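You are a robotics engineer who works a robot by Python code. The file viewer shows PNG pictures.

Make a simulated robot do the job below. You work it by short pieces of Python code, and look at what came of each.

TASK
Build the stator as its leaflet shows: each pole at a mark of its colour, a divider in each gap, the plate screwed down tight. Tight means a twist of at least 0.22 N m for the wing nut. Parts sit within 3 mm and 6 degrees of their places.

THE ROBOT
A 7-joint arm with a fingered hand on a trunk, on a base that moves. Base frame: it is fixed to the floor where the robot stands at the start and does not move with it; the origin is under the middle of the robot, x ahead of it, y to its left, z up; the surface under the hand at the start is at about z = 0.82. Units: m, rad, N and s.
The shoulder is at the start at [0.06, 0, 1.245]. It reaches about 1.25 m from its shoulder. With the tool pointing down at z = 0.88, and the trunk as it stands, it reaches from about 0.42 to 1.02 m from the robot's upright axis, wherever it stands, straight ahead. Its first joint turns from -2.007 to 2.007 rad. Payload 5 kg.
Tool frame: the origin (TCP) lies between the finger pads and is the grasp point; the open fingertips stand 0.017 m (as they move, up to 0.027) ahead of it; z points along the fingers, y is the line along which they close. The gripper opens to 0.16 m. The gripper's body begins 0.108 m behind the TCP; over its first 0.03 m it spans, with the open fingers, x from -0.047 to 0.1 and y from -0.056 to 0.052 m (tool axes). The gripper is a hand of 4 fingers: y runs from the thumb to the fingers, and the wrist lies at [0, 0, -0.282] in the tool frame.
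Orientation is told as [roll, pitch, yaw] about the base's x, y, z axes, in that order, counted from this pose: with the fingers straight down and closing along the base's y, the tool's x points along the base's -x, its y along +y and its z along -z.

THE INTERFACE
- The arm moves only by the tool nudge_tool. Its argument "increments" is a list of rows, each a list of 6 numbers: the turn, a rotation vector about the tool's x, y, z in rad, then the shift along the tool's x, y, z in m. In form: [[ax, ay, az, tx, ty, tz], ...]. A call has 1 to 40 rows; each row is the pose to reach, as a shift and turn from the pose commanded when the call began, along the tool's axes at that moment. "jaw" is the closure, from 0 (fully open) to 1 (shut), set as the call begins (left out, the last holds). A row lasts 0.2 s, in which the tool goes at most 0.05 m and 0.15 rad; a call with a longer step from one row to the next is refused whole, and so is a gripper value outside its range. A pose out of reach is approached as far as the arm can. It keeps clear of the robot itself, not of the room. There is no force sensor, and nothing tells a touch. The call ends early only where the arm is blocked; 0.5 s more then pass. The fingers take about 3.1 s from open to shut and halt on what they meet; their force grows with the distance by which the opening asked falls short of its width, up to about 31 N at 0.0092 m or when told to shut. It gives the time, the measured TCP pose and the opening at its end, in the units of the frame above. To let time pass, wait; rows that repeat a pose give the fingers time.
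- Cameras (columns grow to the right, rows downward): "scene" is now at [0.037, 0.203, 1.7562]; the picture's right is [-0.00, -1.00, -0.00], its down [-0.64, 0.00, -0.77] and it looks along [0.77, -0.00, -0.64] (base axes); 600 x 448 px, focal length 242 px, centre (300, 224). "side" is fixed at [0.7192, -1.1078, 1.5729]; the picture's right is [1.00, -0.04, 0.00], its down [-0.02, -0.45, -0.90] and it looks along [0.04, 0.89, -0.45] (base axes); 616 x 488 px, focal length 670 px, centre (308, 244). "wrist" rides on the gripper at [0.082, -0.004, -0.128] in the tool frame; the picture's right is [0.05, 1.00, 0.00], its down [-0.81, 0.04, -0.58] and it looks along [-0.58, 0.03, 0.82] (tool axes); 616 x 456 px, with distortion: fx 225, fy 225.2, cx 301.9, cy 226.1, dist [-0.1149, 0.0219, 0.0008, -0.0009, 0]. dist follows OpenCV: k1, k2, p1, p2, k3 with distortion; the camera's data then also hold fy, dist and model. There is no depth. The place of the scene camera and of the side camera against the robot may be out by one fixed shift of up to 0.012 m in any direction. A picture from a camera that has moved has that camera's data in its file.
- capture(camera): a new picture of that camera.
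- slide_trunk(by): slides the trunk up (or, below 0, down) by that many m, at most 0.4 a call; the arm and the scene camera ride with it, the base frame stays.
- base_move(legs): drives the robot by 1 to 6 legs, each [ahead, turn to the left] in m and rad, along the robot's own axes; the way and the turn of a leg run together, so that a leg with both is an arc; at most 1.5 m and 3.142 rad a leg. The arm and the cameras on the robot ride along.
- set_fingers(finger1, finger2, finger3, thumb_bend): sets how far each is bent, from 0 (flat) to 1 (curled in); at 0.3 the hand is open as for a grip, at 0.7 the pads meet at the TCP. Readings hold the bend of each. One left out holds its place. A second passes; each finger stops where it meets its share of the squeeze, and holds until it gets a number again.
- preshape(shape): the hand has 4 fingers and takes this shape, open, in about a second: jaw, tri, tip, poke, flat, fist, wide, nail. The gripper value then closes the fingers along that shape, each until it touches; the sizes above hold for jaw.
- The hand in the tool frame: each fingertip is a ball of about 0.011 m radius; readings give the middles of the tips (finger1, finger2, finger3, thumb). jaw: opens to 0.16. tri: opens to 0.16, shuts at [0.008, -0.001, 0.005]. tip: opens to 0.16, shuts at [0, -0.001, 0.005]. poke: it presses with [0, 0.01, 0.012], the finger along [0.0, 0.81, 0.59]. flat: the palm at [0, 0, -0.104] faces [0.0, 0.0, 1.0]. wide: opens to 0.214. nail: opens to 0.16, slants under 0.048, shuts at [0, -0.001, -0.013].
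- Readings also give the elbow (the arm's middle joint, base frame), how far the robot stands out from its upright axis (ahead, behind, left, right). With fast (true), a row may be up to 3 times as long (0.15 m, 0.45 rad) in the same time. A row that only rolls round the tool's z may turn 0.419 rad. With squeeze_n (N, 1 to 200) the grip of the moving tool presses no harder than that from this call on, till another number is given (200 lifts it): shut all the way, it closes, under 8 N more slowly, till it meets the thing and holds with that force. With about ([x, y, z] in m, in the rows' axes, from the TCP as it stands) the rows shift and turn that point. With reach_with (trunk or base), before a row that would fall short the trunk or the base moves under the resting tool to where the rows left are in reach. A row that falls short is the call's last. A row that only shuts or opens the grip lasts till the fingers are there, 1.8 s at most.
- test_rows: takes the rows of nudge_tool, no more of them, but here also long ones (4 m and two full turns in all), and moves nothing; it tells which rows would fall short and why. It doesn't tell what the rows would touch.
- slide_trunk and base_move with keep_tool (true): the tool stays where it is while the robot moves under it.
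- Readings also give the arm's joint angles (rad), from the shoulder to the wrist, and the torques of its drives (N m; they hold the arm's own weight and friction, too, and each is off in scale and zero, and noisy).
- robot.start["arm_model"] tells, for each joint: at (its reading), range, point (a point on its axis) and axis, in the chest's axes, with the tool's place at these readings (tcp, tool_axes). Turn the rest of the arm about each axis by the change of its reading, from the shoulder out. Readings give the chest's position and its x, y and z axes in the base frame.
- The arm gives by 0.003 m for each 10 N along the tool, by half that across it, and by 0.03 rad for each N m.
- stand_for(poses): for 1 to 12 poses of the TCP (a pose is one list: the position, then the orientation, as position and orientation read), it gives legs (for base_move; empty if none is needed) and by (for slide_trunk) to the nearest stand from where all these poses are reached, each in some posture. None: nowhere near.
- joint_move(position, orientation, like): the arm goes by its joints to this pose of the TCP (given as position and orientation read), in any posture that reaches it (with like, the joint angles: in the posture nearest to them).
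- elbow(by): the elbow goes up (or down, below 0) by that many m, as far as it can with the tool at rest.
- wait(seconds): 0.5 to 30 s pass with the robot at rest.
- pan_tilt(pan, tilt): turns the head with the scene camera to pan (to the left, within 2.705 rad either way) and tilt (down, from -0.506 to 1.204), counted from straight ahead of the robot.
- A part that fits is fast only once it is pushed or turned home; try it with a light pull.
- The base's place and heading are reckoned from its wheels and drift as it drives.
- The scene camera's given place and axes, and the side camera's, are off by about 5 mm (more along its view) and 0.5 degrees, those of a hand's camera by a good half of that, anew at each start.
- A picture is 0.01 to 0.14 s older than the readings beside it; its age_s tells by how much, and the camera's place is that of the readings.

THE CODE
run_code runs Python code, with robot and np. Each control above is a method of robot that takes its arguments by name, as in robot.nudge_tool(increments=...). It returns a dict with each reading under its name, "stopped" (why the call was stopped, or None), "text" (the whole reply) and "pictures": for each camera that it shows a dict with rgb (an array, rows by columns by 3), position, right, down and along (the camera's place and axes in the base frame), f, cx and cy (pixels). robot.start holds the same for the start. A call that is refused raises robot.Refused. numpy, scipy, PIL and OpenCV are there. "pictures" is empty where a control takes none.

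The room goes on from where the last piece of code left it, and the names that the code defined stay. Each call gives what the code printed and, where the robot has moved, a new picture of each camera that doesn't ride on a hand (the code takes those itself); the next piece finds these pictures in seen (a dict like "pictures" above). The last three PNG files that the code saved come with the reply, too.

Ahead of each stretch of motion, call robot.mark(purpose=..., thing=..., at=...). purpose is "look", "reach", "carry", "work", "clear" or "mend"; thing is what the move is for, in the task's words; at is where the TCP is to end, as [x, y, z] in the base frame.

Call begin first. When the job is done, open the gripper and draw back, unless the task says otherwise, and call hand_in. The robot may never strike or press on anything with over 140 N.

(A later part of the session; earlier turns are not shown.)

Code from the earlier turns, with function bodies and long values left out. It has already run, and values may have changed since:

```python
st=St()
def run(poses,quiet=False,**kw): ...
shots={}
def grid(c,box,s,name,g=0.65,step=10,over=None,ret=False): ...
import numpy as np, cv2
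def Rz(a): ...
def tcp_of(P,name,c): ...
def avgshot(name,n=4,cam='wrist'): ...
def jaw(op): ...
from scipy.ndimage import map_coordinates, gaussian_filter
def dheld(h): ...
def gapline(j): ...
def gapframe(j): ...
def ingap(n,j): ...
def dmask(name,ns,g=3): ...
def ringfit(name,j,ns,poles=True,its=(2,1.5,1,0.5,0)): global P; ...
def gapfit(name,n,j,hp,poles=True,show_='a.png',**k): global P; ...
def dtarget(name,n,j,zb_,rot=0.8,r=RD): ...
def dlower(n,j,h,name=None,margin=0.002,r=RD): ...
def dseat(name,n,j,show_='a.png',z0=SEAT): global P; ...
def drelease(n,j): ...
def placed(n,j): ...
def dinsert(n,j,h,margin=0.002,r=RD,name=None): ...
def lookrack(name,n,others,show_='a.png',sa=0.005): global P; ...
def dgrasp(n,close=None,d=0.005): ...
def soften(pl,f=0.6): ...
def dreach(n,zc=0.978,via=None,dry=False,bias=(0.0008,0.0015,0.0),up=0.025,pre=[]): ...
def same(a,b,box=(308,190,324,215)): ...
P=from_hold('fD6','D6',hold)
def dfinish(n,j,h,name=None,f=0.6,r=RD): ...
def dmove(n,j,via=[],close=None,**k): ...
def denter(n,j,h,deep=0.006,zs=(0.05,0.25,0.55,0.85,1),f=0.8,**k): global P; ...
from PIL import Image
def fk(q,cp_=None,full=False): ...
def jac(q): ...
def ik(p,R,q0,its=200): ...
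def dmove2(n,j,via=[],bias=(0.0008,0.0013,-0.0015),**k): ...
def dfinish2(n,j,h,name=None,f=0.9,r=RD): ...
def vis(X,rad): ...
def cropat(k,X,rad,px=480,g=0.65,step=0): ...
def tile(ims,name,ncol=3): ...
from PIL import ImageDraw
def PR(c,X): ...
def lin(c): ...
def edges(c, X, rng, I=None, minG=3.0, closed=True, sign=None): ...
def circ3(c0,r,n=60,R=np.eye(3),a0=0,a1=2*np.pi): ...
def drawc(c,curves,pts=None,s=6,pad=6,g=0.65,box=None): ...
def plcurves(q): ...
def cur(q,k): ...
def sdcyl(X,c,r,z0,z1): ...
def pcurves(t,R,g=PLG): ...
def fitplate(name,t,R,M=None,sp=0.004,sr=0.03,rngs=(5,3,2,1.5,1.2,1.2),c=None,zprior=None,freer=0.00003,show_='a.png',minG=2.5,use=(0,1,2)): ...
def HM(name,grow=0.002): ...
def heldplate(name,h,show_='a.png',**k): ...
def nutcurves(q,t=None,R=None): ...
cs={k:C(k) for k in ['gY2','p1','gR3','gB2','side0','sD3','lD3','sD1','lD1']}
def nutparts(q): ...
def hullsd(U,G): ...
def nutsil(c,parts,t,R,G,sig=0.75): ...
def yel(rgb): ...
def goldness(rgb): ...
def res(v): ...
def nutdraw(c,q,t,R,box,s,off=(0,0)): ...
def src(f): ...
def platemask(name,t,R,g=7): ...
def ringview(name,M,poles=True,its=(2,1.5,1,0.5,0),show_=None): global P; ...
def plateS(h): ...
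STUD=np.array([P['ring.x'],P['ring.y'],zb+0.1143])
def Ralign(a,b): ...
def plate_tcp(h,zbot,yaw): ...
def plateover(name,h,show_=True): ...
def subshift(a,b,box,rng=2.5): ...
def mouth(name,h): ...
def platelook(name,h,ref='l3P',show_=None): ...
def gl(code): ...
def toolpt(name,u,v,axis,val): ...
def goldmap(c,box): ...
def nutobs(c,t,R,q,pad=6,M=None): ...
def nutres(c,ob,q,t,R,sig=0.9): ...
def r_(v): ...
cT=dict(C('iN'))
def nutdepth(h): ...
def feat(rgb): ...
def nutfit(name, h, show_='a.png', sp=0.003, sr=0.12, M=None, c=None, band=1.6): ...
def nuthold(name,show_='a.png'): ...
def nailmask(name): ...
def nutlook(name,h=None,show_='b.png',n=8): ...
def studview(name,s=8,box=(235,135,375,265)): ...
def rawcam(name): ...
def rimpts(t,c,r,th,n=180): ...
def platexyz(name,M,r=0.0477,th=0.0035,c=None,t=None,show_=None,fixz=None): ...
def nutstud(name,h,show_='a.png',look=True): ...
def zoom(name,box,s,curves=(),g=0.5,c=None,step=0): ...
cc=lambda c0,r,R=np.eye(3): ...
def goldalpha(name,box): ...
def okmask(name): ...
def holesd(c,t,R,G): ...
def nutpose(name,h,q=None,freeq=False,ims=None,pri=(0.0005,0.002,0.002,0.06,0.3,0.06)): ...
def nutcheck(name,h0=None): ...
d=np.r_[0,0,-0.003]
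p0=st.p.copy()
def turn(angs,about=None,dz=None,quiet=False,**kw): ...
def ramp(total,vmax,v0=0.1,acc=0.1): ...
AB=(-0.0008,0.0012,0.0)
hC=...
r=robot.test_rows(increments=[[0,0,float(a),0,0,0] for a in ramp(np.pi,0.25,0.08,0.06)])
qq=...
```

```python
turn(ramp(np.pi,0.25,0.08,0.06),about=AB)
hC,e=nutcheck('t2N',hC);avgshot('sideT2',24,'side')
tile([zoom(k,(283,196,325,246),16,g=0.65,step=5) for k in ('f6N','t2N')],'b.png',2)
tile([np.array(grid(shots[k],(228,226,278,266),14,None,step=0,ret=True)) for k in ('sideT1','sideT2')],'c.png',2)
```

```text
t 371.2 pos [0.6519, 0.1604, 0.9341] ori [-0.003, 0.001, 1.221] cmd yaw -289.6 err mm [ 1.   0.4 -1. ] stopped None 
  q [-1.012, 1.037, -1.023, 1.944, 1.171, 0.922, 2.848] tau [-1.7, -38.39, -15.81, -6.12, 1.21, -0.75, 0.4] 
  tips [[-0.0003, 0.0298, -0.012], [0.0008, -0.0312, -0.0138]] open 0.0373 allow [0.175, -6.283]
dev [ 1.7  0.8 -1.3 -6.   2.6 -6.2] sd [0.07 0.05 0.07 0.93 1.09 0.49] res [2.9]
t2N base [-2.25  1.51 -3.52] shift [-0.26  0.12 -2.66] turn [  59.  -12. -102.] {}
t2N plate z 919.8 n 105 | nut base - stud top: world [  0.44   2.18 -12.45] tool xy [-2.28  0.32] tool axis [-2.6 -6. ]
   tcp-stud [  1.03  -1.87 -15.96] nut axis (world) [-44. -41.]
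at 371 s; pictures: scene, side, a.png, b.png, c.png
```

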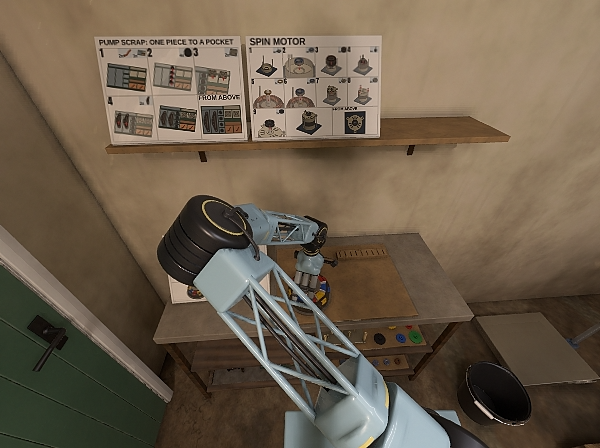

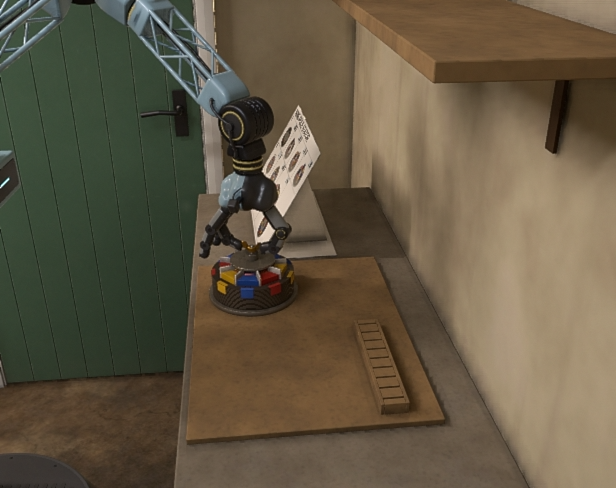

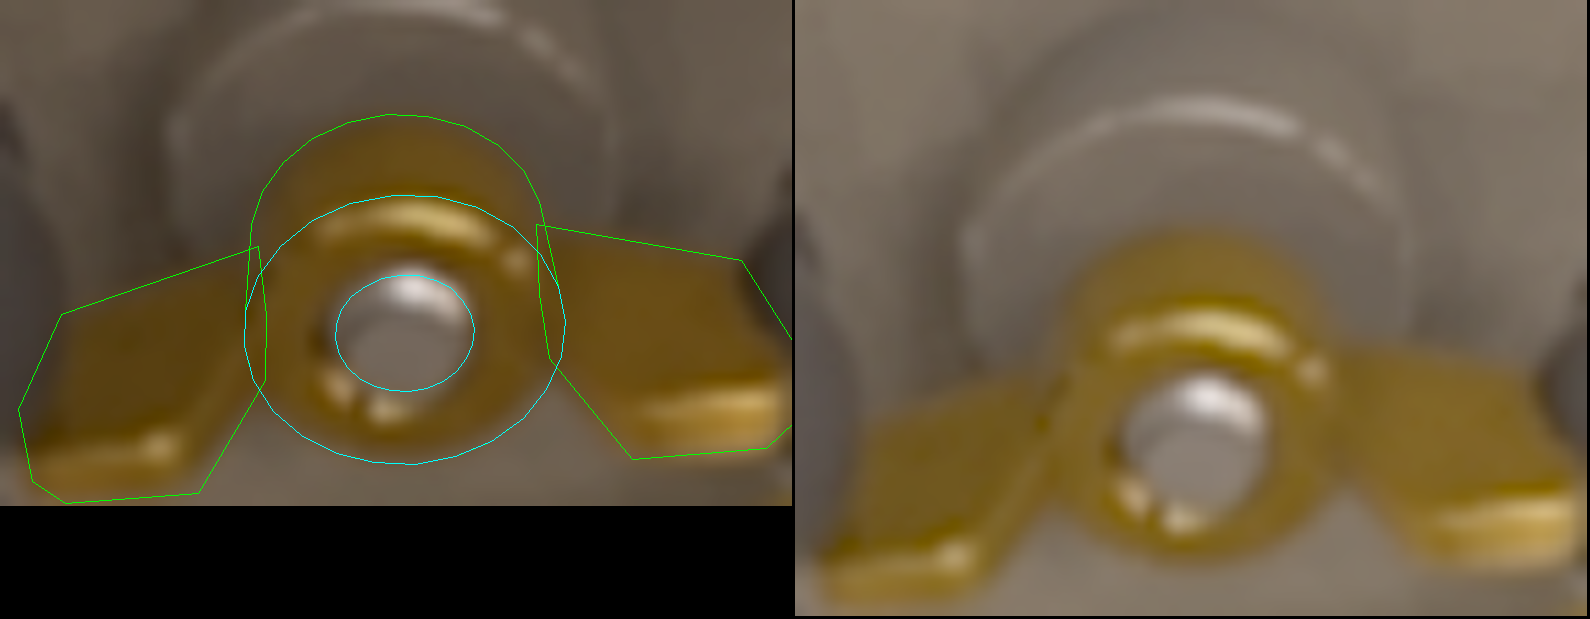

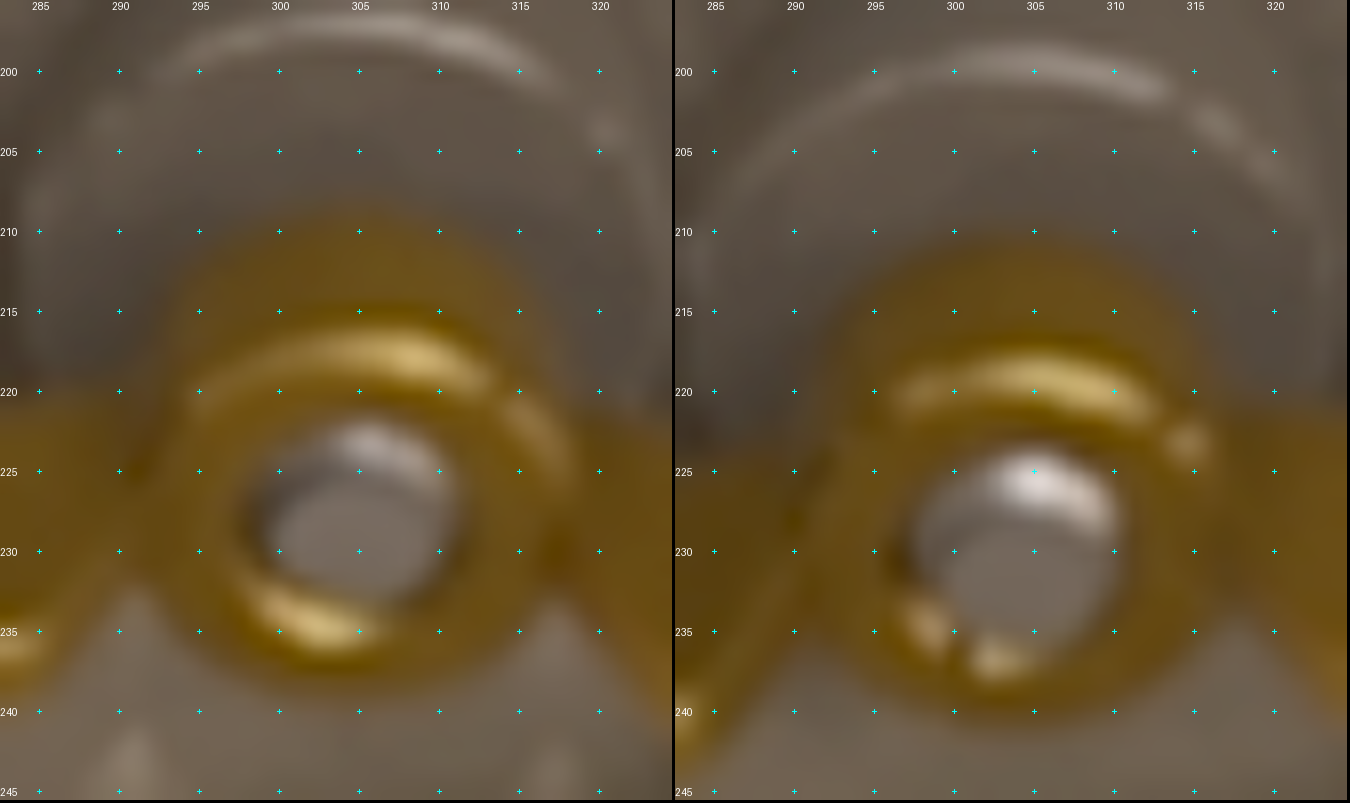

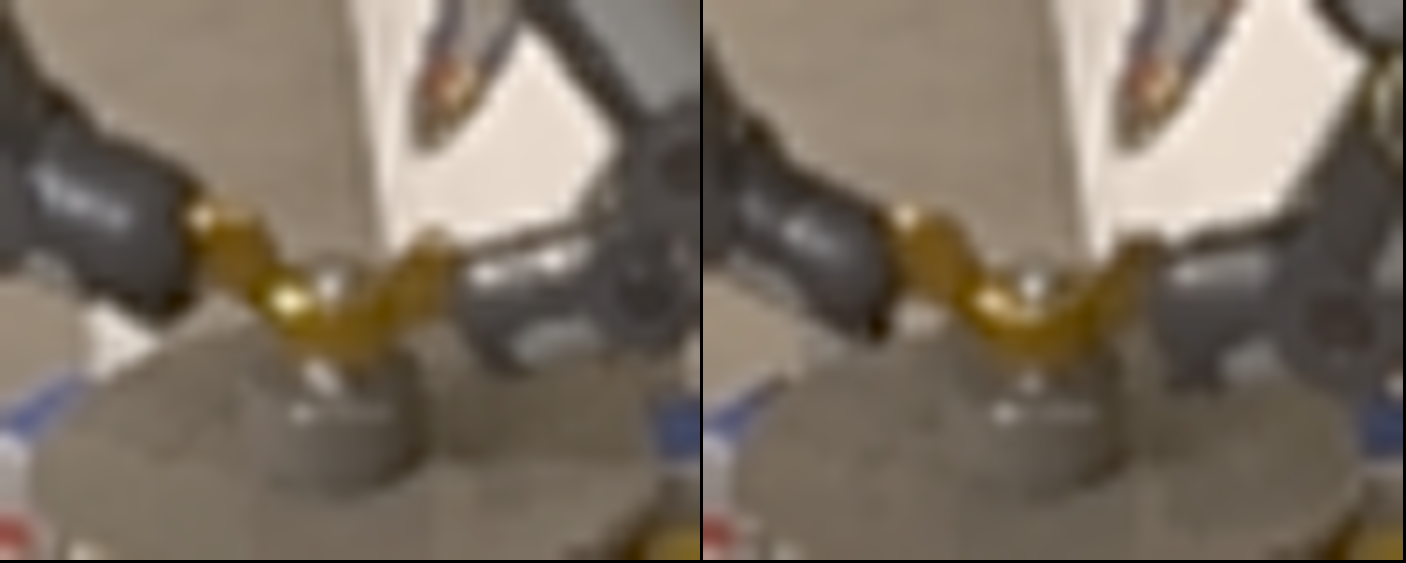

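```python
for nm,(us,vs_),vb,vn in (('f6N',(304.7,229.6),197.0,208.7),('t2N',(304.2,232.2),199.5,210.4)):
    p,R=tcp_of(P,nm,shots[nm]);zs=p[2]-STUD[2];s=toolpt(nm,us,vs_,2,zs);print(nm,'stud top in tool',np.round(s*1e3,2))
    ax=R.T@np.array([0,0,-1.])
    for dz in (0.015,0.016,0.018,0.020): print('  boss edge row for depth',dz,np.round(PR(cT,s+ax*(dz+0.0003)+[0.0134,0,0])[0,1],1),'seen',vb)
    for dz in (0.011,0.012,0.013): print('  nut base edge row for depth',dz,np.round(PR(cT,s+ax*(dz-0.0003)+[0.009,0,0])[0,1],1),'seen',vn)
c=dict(cs['side0']);c['rgb']=shots['sideT2']['rgb'];c2=dict(c);c2['rgb']=shots['side10']['rgb']
cv_=[(cc(STUD,0.004),(0,255,0)),(cc(STUD-[0,0,0.0125],0.009),(255,255,0)),(cc(STUD-[0,0,0.0157],0.0137),(255,0,255)),(cc(STUD-[0,0,0.0297],0.0137),(255,0,255)),(cc(STUD-[0,0,0.0297],0.0475),(0,255,255))]
tile([zoom(None,(226,232,280,274),14,cv_,c=c,g=0.6),zoom(None,(226,232,280,274),14,cv_,c=c2,g=0.6),zoom(None,(226,232,280,274),14,c=c,g=0.6),zoom(None,(226,232,280,274),14,c=c2,g=0.6)],'a.png',2)
```

```text
f6N stud top in tool [ -1.12   2.   -13.72]
  boss edge row for depth 0.015 199.2 seen 197.0
  boss edge row for depth 0.016 198.5 seen 197.0
  boss edge row for depth 0.018 197.0 seen 197.0
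  boss edge row for depth 0.02 195.6 seen 197.0
  nut base edge row for depth 0.011 208.6 seen 208.7
  nut base edge row for depth 0.012 207.8 seen 208.7
  nut base edge row for depth 0.013 207.0 seen 208.7
t2N stud top in tool [ -1.5    1.69 -15.96]
  boss edge row for depth 0.015 201.4 seen 199.5
  boss edge row for depth 0.016 200.6 seen 199.5
  boss edge row for depth 0.018 199.2 seen 199.5
  boss edge row for depth 0.02 197.7 seen 199.5
  nut base edge row for depth 0.011 210.9 seen 210.4
  nut base edge row for depth 0.012 210.1 seen 210.4
  nut base edge row for depth 0.013 209.3 seen 210.4
at 371 s; pictures: a.png
```

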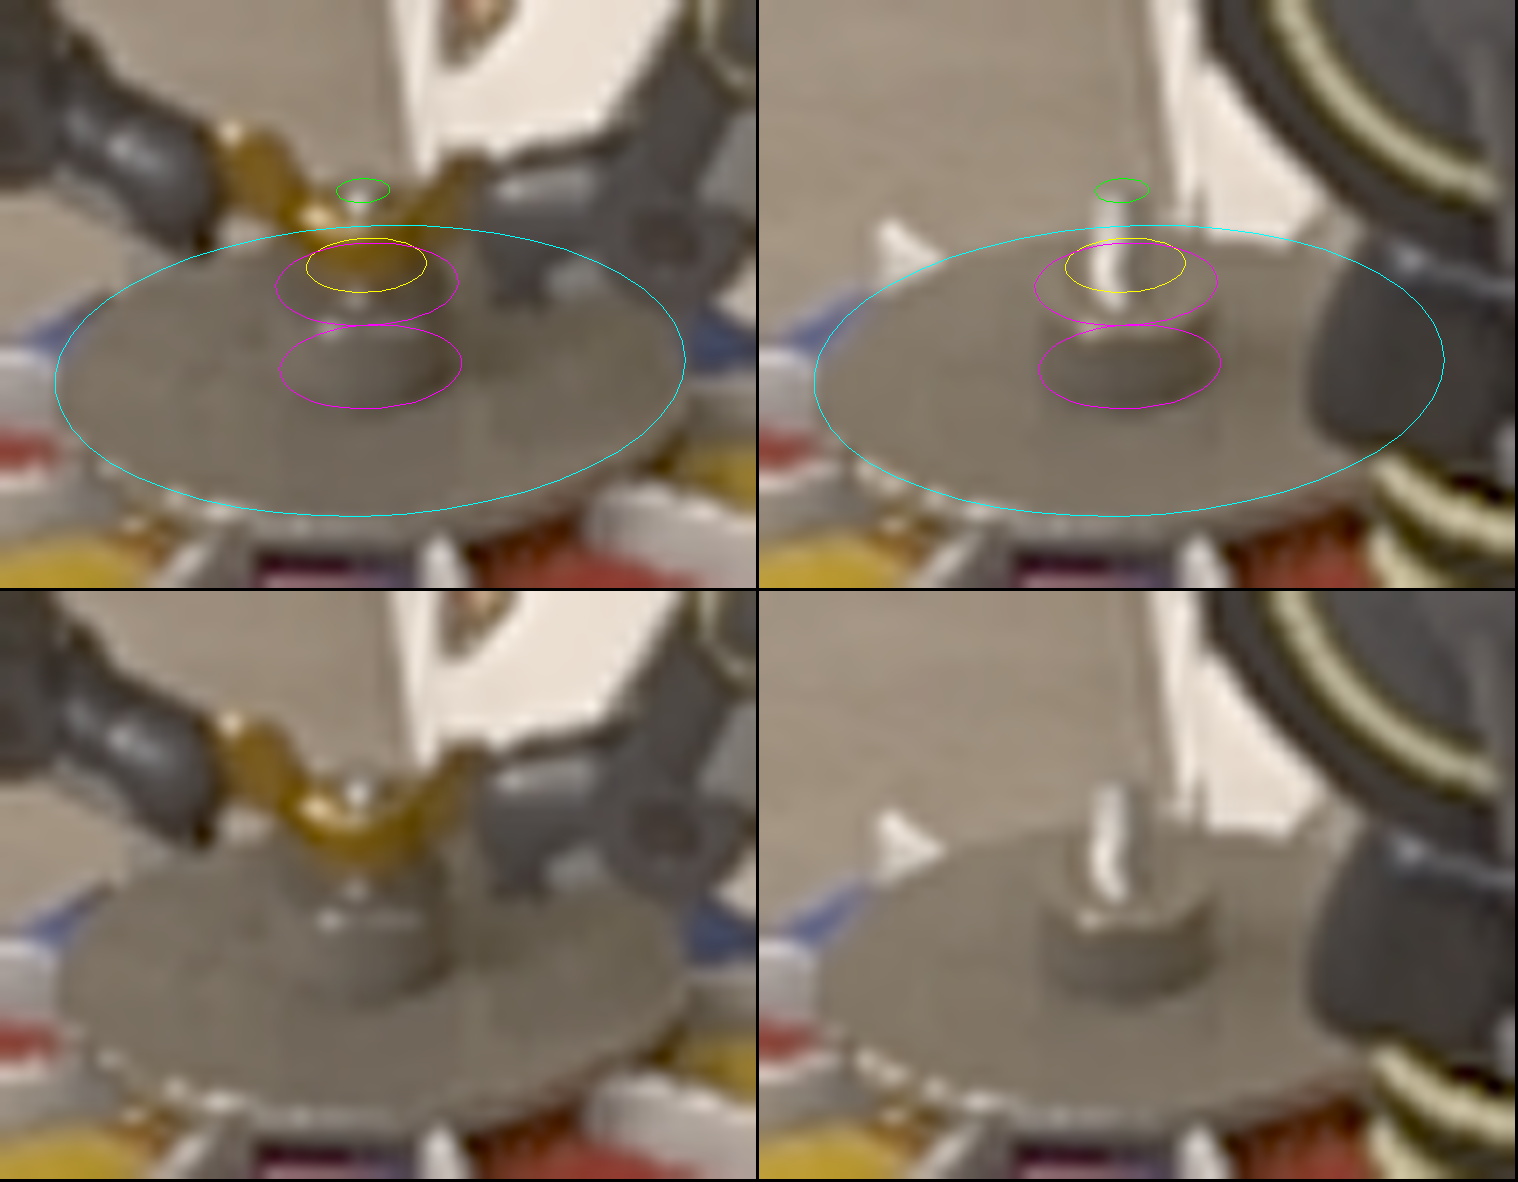

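```python
def rowsAB(seq):
    return [[0,0,float(a),0,0,float(-z_)] for a,z_ in seq]   # (turn clockwise, rise)
def back(total,up0,down,vmax=0.40):
    # flowing return stroke: rise while starting to turn back, roll, sink while finishing
    seq=[(-0.05,up0*0.2),(-0.15,up0*0.6),(-0.29,up0*0.9),(-0.435,up0)]
    mid=total-0.435-0.27;seq+=[(-0.435+a,up0) for a in ramp(-mid,vmax,0.24,0.12)]
    a=seq[-1][0];seq+=[(a-0.14,up0-down*0.2),(a-0.23,up0-down*0.6),(a-0.27,up0-down*0.9),(a-0.27,up0-down)];return seq
def go(seq,**kw): return turn([a for a,z_ in seq],about=AB,dz=[-z_ for a,z_ in seq],**kw)
tot=np.radians(132+289.6);seq=back(tot,0.029,0.0244);print(len(seq),np.round(np.diff([0]+[a for a,_ in seq]),2))
print(robot.test_rows(increments=rowsAB(seq))['text'])
qq=np.array(st.last['joint angles'])
for a,z_ in seq: qq=ik(st.p+[0,0,z_],st.R@Rz(a),qq)
print(np.round(qq,2))
```

```text
26 [-0.05 -0.1  -0.14 -0.15 -0.23 -0.35 -0.39 -0.39 -0.39 -0.39 -0.39 -0.39 -0.39 -0.39 -0.39 -0.39 -0.39 -0.39 -0.39 -0.39 -0.35 -0.23 -0.14 -0.09
 -0.04  0.  ]
Traceback (most recent call last):
  File "code247", line 10, in <module>
    print(robot.test_rows(increments=rowsAB(seq))['text'])
          ~~~~~~~~~~~~~~~^^^^^^^^^^^^^^^^^^^^^^^^
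Refused: -7.088308126408094 is not a number from -6.98132 to 6.98132
at 371 s; pictures: none, as the robot has not moved
```

```python
seq=back(np.radians(128+289.6),0.029,0.0244)
s1=[(0,0)]+seq[:4];a0,z0_=seq[3];s2=[(a-a0,z_-z0_) for a,z_ in seq[4:]]
robot.mark(purpose='work',thing='wing nut',at=[float(STUD[0]),float(STUD[1]),0.939])
go(s1,jaw=jaw(0.047),squeeze_n=200)
r=robot.test_rows(increments=rowsAB(s2));print(r['text'])
if 'every row is in reach' in r['text']:
    go(s2[:-4],jaw=jaw(0.019))
    p,R=nutlook('r1N',None,show_=None);print('tcp-stud',np.round((p-STUD)*1e3,1))
    tile([zoom('r1N',(240,160,370,262),9,g=0.65,step=10)],'a.png',1)
```

```text
t 373.5 pos [0.6523, 0.163, 0.9634] ori [-0.003, 0.0, 1.665] cmd yaw -264.7 err mm [ 1.   2.5 -0.7] stopped None 
  q [-0.998, 0.953, -0.998, 1.946, 1.07, 0.895, 2.466] tau [-2.18, -36.1, -15.34, -4.75, 0.33, -0.24, 0.34] 
  tips [[0.0004, 0.0338, -0.0122], [-0.0006, -0.0362, -0.014]] open 0.0482 allow [0.698, -6.283]
every row is in reach
fingertips at the last pose, as now bent (base frame): [[0.575, 0.062, 0.951], [0.626, 0.14, 0.951], [0.536, 0.109, 0.953], [0.681, 0.183, 0.953]]
t 377.6 pos [0.6542, 0.1619, 0.9631] ori [-0.002, 0.0, 1.97] cmd yaw 112.5 err mm [ 2.7  1.  -1. ] stopped None 
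  q [0.134, 0.721, 0.515, 1.941, -0.585, 0.63, -2.786] tau [-1.19, -37.25, 3.07, -6.86, 0.48, -0.25, 0.39] 
  tips [[-0.0004, 0.0207, -0.0128], [0.0002, -0.0225, -0.0144]] open 0.0189 allow [6.283, -0.698]
dev [ 1.8  3.1 -1.8 -9.6 -8.4  6.5] sd [0.13 0.12 0.11 1.37 1.49 0.65] res [3.0]
tcp-stud [ 1.8  1.3 12.5]
at 378 s; pictures: scene, side, a.png
```

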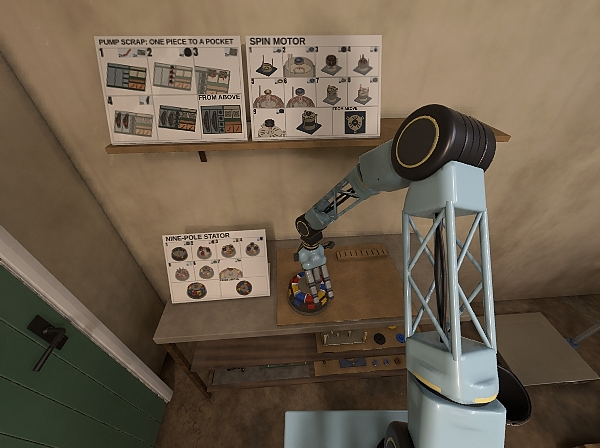

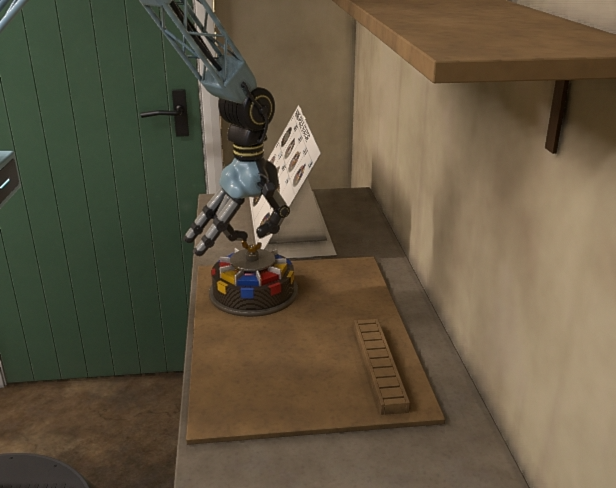

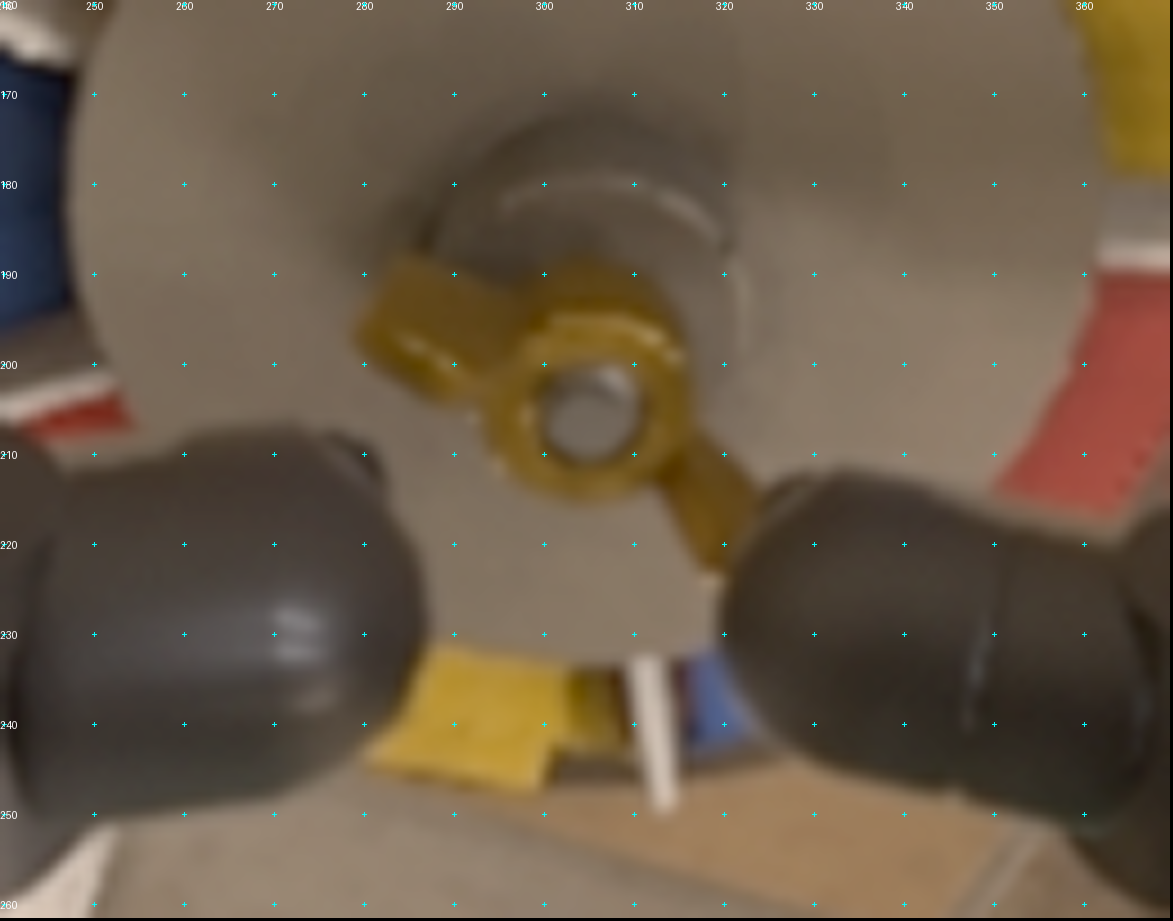

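```python
print('stud in tool',np.round(toolpt('r1N',305,206,2,p[2]-STUD[2])*1e3,1))
def go2(seq,xy=(0,0),**kw):
    # as go, with a small sideways trim (tool axes) blended in over the first rows
    rows=[[0,0,float(a),xy[0]*min(1,(i+1)/2),xy[1]*min(1,(i+1)/2),float(-z_)] for i,(a,z_) in enumerate(seq)]
    r=robot.nudge_tool(increments=rows,about=list(AB),**kw);ab=np.array(AB);Rn=st.R@Rz(seq[-1][0]);st.p=st.p+st.R@(ab+rows[-1][3:])-Rn@ab;st.R=Rn;st.yaw-=seq[-1][0];st.last=r
    dy=(r['orientation'][2]-st.yaw+np.pi)%(2*np.pi)-np.pi
    print('t',r['time_s'],'cmd yaw',round(np.degrees(st.yaw),1),'yaw lag mrad',round(dy*1e3,1),'err mm',np.round((np.array(r['position'])-st.p)*1e3,1),'stopped',r['stopped'],'q7',r['joint angles'][6],'tau7',r['joint torques'][6],'tips',r['fingertips'][1::2],'allow',r["joints allow a turn about the tool's z of"]);return r
dn=0.023;seq=[(-0.13,-dn*0.15),(-0.23,-dn*0.5),(-0.27,-dn*0.85),(-0.25,-dn)]
seq+=[(-0.25+a,-dn) for a in ramp(np.radians(112.5+66)+0.25,0.33,0.1,0.08)]
go2(seq,xy=(0.0004,0.0008))
def look2(name,box=(255,180,355,262)):
    p,R=nutlook(name,None,show_=None,n=12);print('tcp-stud',np.round((p-STUD)*1e3,1),'stud in tool (ring)',np.round(((STUD-p)@R)*1e3,1));avgshot('side_'+name,16,'side')
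    tile([zoom(name,box,11,g=0.65,step=5)],'a.png',1);return p,R
p,R=look2('t3N')
```

```text
stud in tool [ 0.7  2.4 12.5]
t 381.5 cmd yaw -66.0 yaw lag mrad -3.1 err mm [ 0.8  1.1 -0.1] stopped None q7 -0.265 tau7 0.43 tips [[-0.0004, 0.0207, -0.0128], [0.0002, -0.0225, -0.0144]] allow [4.014, -3.84]
dev [ 0.3  0.7 -1.1  6.7  6.3 -5.8] sd [0.08 0.08 0.1  1.29 1.2  0.59] res [3.3]
tcp-stud [-3.2 -1.2 -9.8] stud in tool (ring) [-0.1  3.4 -9.8]
at 382 s; pictures: scene, side, a.png
```

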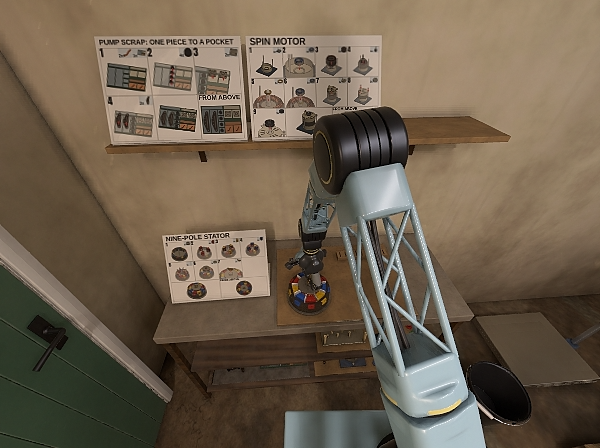

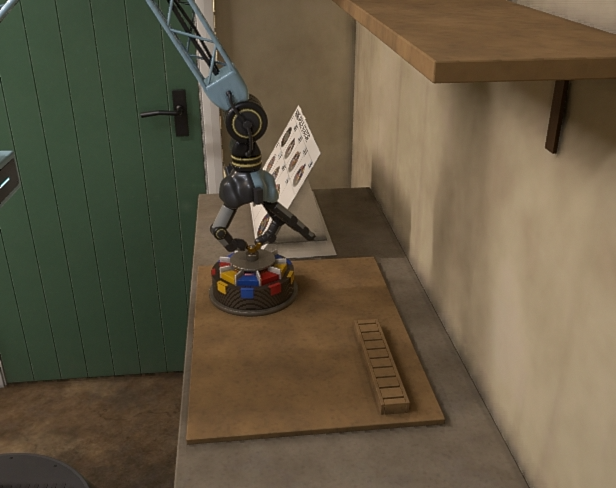

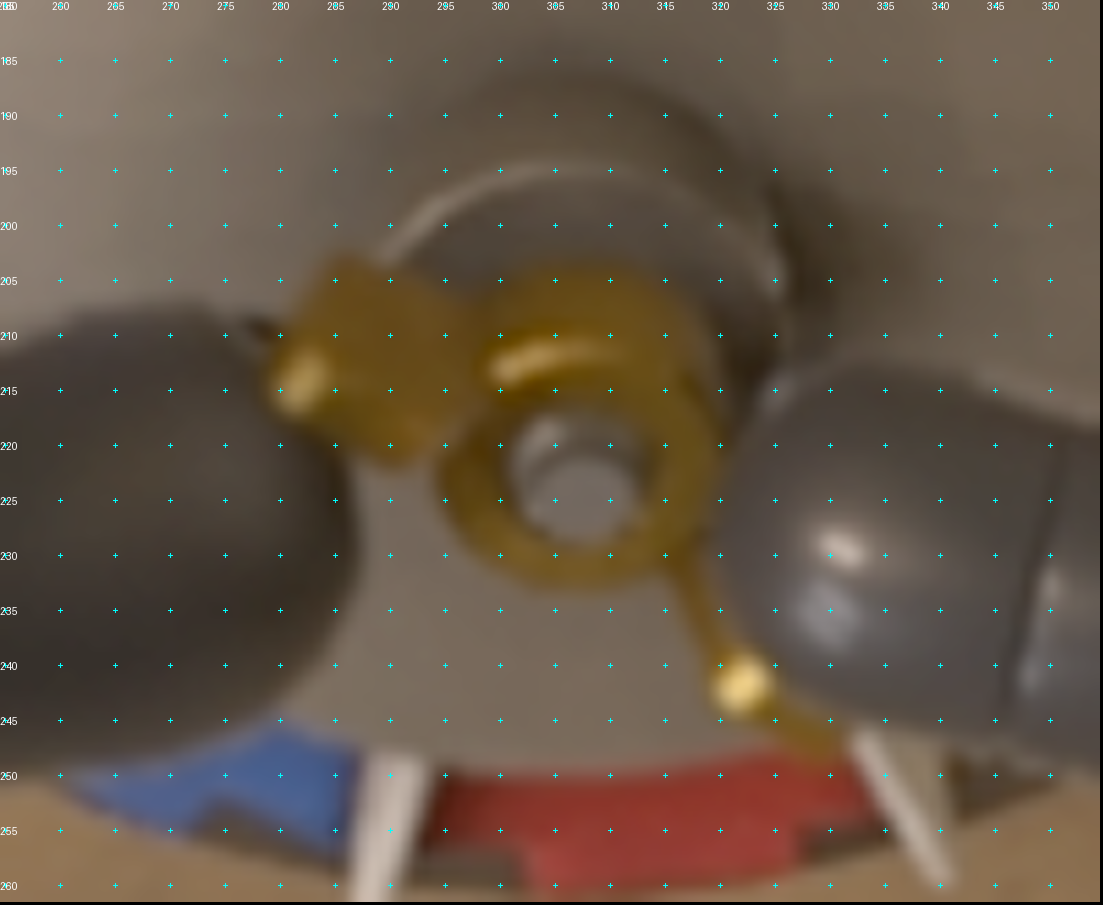

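```python
def gapfrom(name,us,vs_,vb,vn,vf=None):
    p,R=tcp_of(P,name,shots[name]);zs=p[2]-STUD[2];s=toolpt(name,us,vs_,2,zs);dd=np.linspace(0.004,0.026,221);ax=np.array([0,0,1.])
    f=lambda r,v:float(np.interp(-v,-PR(cT,s+np.outer(dd,ax)+[r,0,0])[:,1],dd))
    db=f(0.0134,vb)-0.0003;dn=f(0.009,vn)+0.0003;dd=np.linspace(-0.003,0.012,151);df=None if vf is None else f(-0.009,vf)-0.0003
    print(name,'stud in tool',np.round(s*1e3,1),'boss depth',round(db*1e3,2),'nut base depth',round(dn*1e3,2),'hub top depth',None if df is None else round(df*1e3,2),'gap',round((db-dn)*1e3,2))
def prof(name,u0,v0,v1):
    I=gaussian_filter(shots[name]['rgb'].astype(float),(0.5,1.0,0));v=np.arange(v0,v1,0.1);V=np.stack([map_coordinates(I[...,k],[v,0*v+u0],order=3) for k in range(3)],-1);return v,V
import matplotlib;matplotlib.use('Agg');import matplotlib.pyplot as plt
def profs(lst,fn='a.png'):
    fig,ax=plt.subplots(len(lst),1,figsize=(15,3.2*len(lst)),squeeze=False)
    for a,(nm,u0,v0,v1) in zip(ax[:,0],lst):
        v,V=prof(nm,u0,v0,v1);a.plot(v,V.mean(-1),'k');a.plot(v,V[:,2],'b');a.plot(v,(V[:,0]+V[:,1])/2-V[:,2],'y');a.set_title(nm);a.set_xticks(np.arange(v0,v1,2));a.grid()
    fig.tight_layout();fig.savefig(fn,dpi=90);plt.close(fig)
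try: profs([('f6N',305,190,246),('t2N',304.5,192,248),('t3N',307.4,186,242),('r1N',305.2,170,226)])
except Exception as ex: print(ex)
gapfrom('f6N',304.7,229.6,197.0,208.7,239.7);gapfrom('t2N',304.2,232.2,199.5,210.4,241.3);gapfrom('r1N',305,206,179.5,188,215.5);gapfrom('t3N',307.4,224.9,194.8,203.4,233.2)
```

```text
Traceback (most recent call last):
  File "code250", line 8, in <module>
    import matplotlib;matplotlib.use('Agg');import matplotlib.pyplot as plt
    ^^^^^^^^^^^^^^^^^
ModuleNotFoundError: No module named 'matplotlib'
at 382 s; pictures: none, as the robot has not moved
```

```python
def profs(lst,fn='a.png'):
    W=1500;H=260;im=Image.new('RGB',(W,H*len(lst)),'white');d=ImageDraw.Draw(im)
    for i,(nm,u0,v0,v1) in enumerate(lst):
        v,V=prof(nm,u0,v0,v1);x=(v-v0)/(v1-v0)*W
        for t_ in range(v0,v1): xx=(t_-v0)/(v1-v0)*W;d.line([(xx,i*H+14),(xx,(i+1)*H)],fill=(200,200,200) if t_%2==0 else (235,235,235));d.text((xx-8,i*H+2),str(t_) if t_%2==0 else '',fill='black')
        for y,col in ((V.mean(-1),'black'),(V[:,2],'blue'),((V[:,0]+V[:,1])/2-V[:,2],(200,150,0))): d.line(list(zip(x,(i+1)*H-8-np.clip(y,0,160)*1.45)),fill=col,width=2)
        d.text((4,i*H+20),nm,fill='red')
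    im.save(fn)
profs([('f6N',305,190,246),('t2N',304.5,192,248),('t3N',307.4,186,242),('r1N',305.2,170,226)])
gapfrom('f6N',304.7,229.6,197.0,208.7,239.7);gapfrom('t2N',304.2,232.2,199.5,210.4,241.3);gapfrom('r1N',305,206,179.5,188,215.5);gapfrom('t3N',307.4,224.9,194.8,203.4,233.2)
```

```text
f6N stud in tool [ -1.1   2.  -13.7] boss depth 17.84 nut base depth 10.78 hub top depth 0.71 gap 7.07
t2N stud in tool [ -1.5   1.7 -16. ] boss depth 17.31 nut base depth 11.5 hub top depth 1.73 gap 5.81
r1N stud in tool [ 0.7  2.4 12.5] boss depth 15.96 nut base depth 11.17 hub top depth 1.01 gap 4.79
t3N stud in tool [-0.2  3.7 -9.8] boss depth 15.44 nut base depth 12.23 hub top depth 2.7 gap 3.21
at 382 s; pictures: a.png
```

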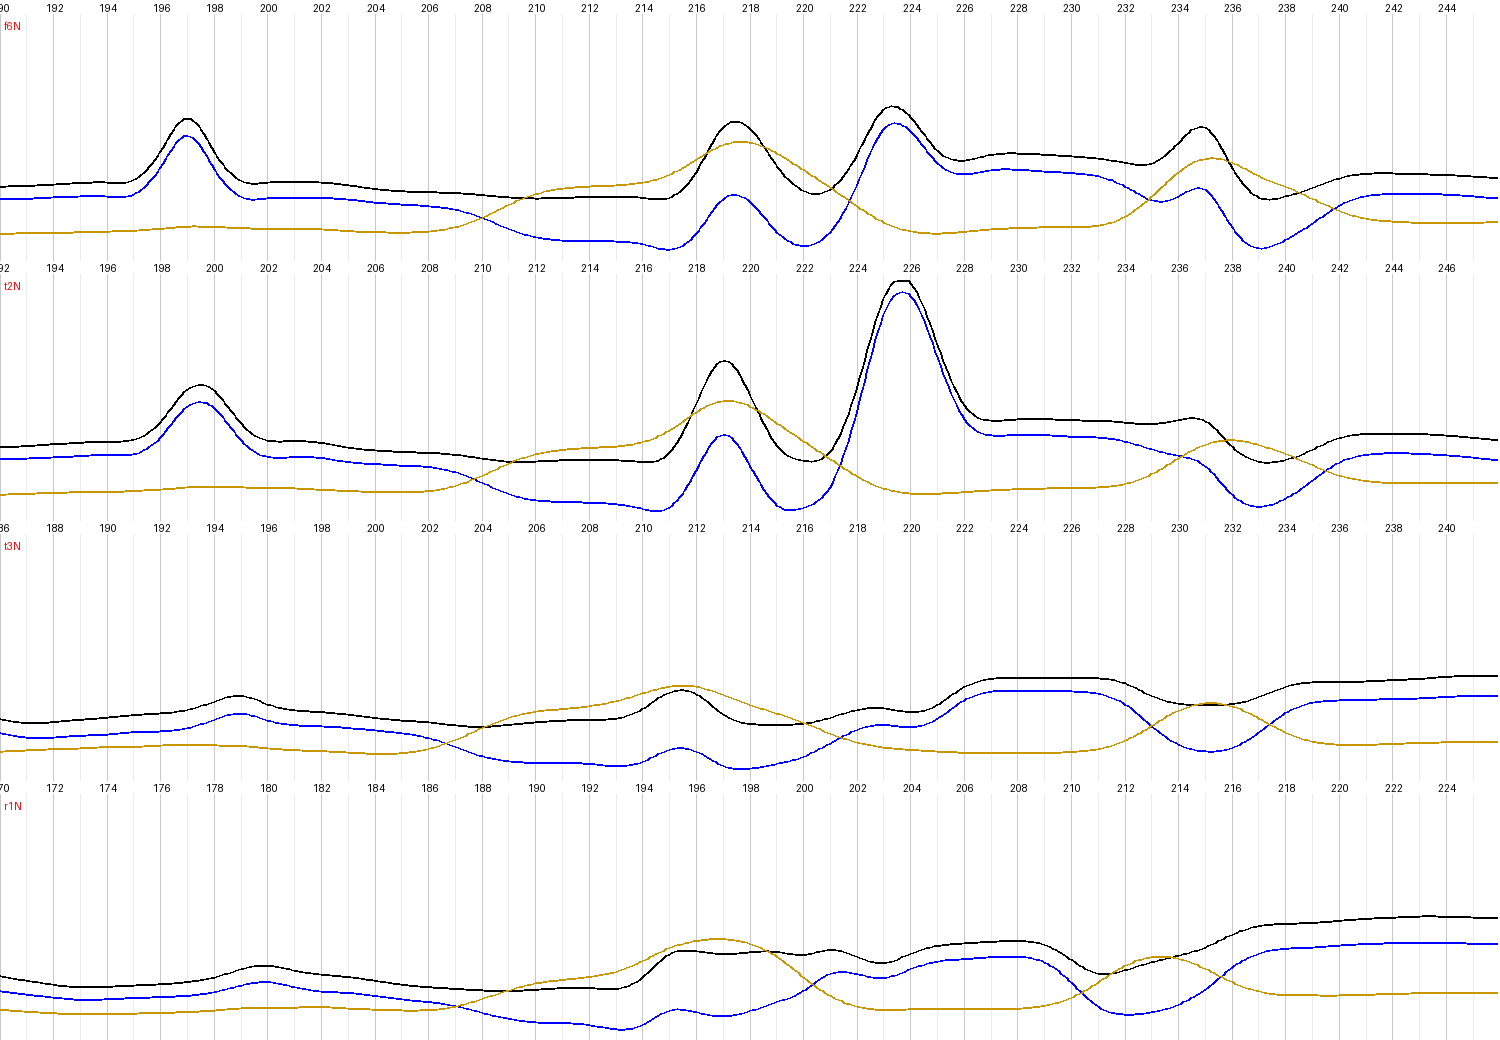

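```python
seq=[(0.06,0),(0.18,0)]+[(0.18+a,0) for a in ramp(np.radians(289.6-66)-0.18,0.33,0.18,0.08)]
print(np.round(np.diff([0]+[a for a,_ in seq]),2))
go2(seq,xy=(0.0005,0.0012))
p,R=look2('t4N');profs([('t2N',304.5,192,248),('t4N',304,186,242)],'b.png')
```

```text
[0.06 0.12 0.17 0.25 0.32 0.32 0.32 0.32 0.32 0.32 0.32 0.32 0.32 0.25 0.17]
t 385.0 cmd yaw -289.6 yaw lag mrad -5.8 err mm [ 0.7  1.1 -1. ] stopped None q7 2.904 tau7 0.37 tips [[-0.0002, 0.0205, -0.011], [0.0002, -0.0225, -0.0144]] allow [0.175, -6.283]
dev [ 2.2  2.5 -0.5 -7.4 -2.5 -6.2] sd [0.07 0.07 0.08 1.   1.02 0.55] res [3.1]
tcp-stud [ 1.9  0.1 -9.2] stud in tool (ring) [ 0.8  1.7 -9.2]
at 385 s; pictures: scene, side, a.png, b.png
```

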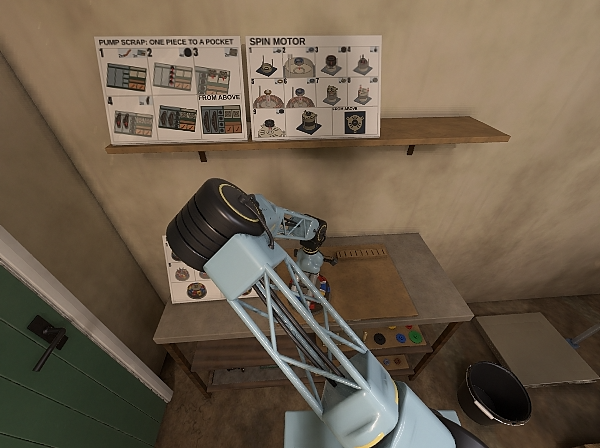

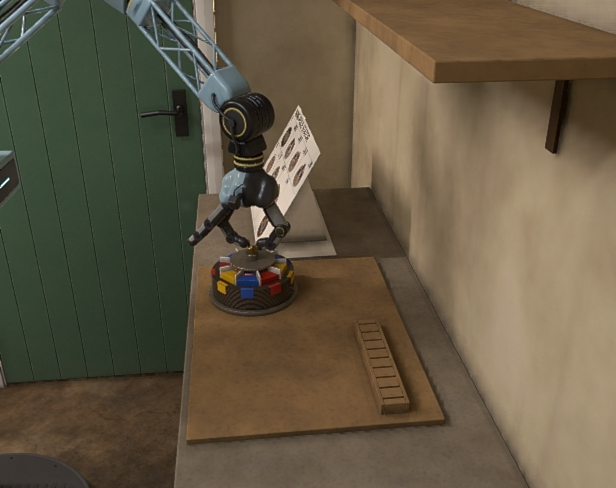

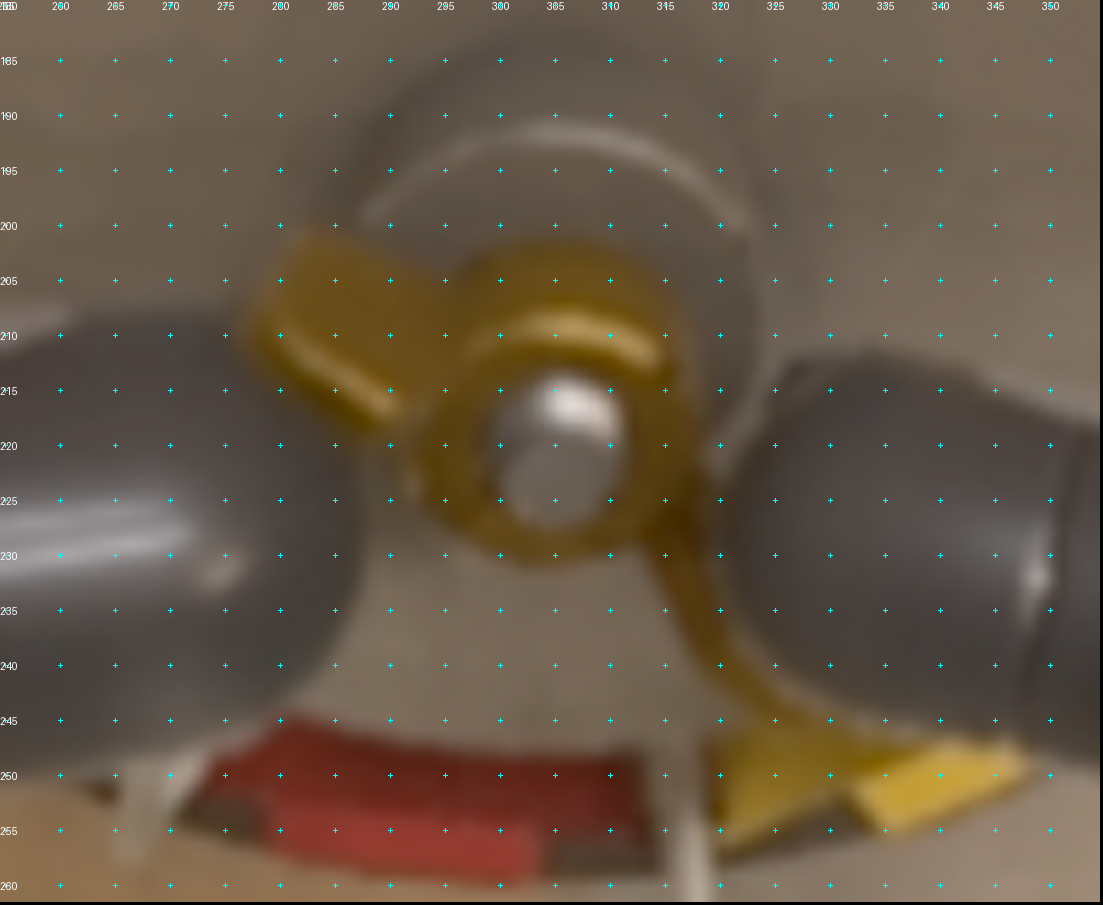

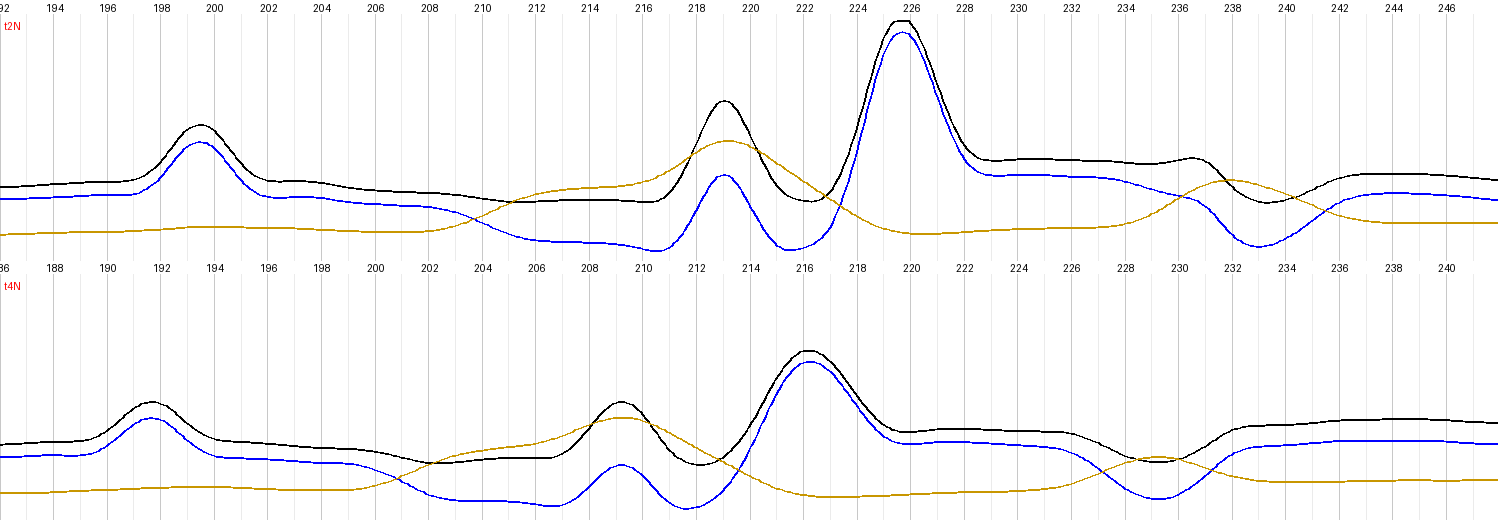

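```python
def rel(name,vb,vh,vn,u0=305):
    # depth of the hub's top bevel and base edge above the boss's edge, axis place taken from the boss's edge
    p,R=tcp_of(P,name,shots[name]);zs=p[2]-STUD[2];zbz=zs+0.0164;b=toolpt(name,u0,vb,2,zbz);ax=b-[0.0134+0.0006,0,0];dd=np.linspace(-0.02,0.003,231)
    f=lambda r,v:float(np.interp(-v,-PR(cT,ax+np.outer(dd,[0,0,1.])+[r,0,0])[:,1],dd))
    print(name,'hub bevel above boss',round(-f(0.0086,vh)*1e3,2),'base above boss',round(-f(0.009,vn)*1e3-0.3,2))
rel('f6N',197.0,217.45,208.5);rel('t2N',199.5,219.0,210.1);rel('t4N',191.65,209.2,200.9)
gapfrom('t4N',305,223.0,191.65,200.9,231.2)
tile([np.array(grid(shots[k],(233,234,273,264),16,None,step=0,ret=True)) for k in ('sideT2','side_t3N','side_t4N')],'c.png',3)
```

```text
f6N hub bevel above boss 16.06 base above boss 5.93
t2N hub bevel above boss 14.59 base above boss 4.64
t4N hub bevel above boss 13.6 base above boss 3.35
t4N stud in tool [ 0.8  2.1 -9.2] boss depth 17.35 nut base depth 13.11 hub top depth 2.93 gap 4.24
at 385 s; pictures: c.png
```

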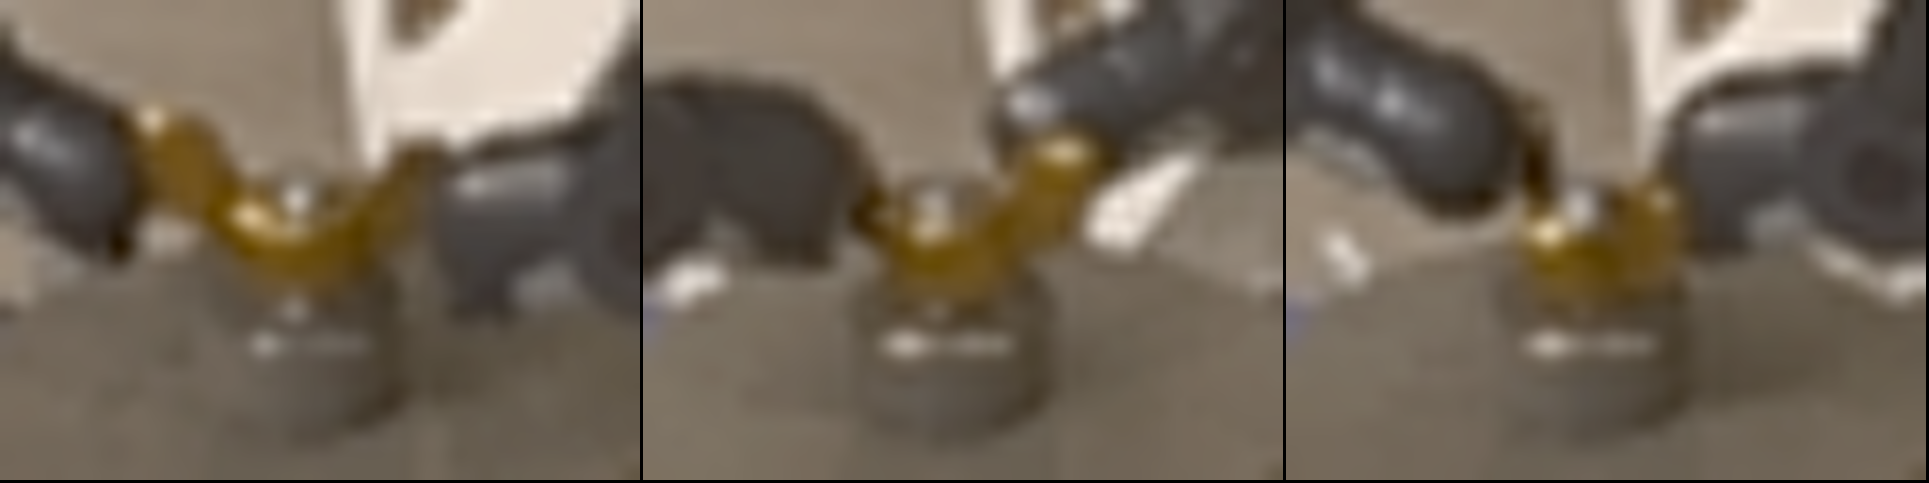

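```python
tot=np.radians(375.6)
seq=back(tot,0.0225,0.0253)[:-1];go2(seq)
go2([(a,0) for a in ramp(tot,0.36,0.1,0.08)])
p,R=look2('t5N');profs([('t4N',305,186,242),('t5N',305,186,242)],'b.png')
```

```text
t 390.1 cmd yaw 86.0 yaw lag mrad 1.0 err mm [ 0.2  1.5 -0.9] stopped None q7 -2.288 tau7 0.3 tips [[-0.0001, 0.02, -0.0117], [0.0002, -0.0225, -0.0144]] allow [6.283, -1.047]
t 394.9 cmd yaw -289.6 yaw lag mrad -3.8 err mm [ 1.8  2.3 -1. ] stopped None q7 2.882 tau7 0.43 tips [[-0.0001, 0.02, -0.0117], [0.0002, -0.0225, -0.0144]] allow [0.175, -6.283]
dev [ 2.5  2.3 -0.3 -4.9  2.  -3.4] sd [0.08 0.07 0.08 1.05 1.22 0.54] res [3.0]
tcp-stud [ 2.2 -0.1 -9.3] stud in tool (ring) [ 0.7  2.1 -9.3]
at 395 s; pictures: scene, side, a.png, b.png
```

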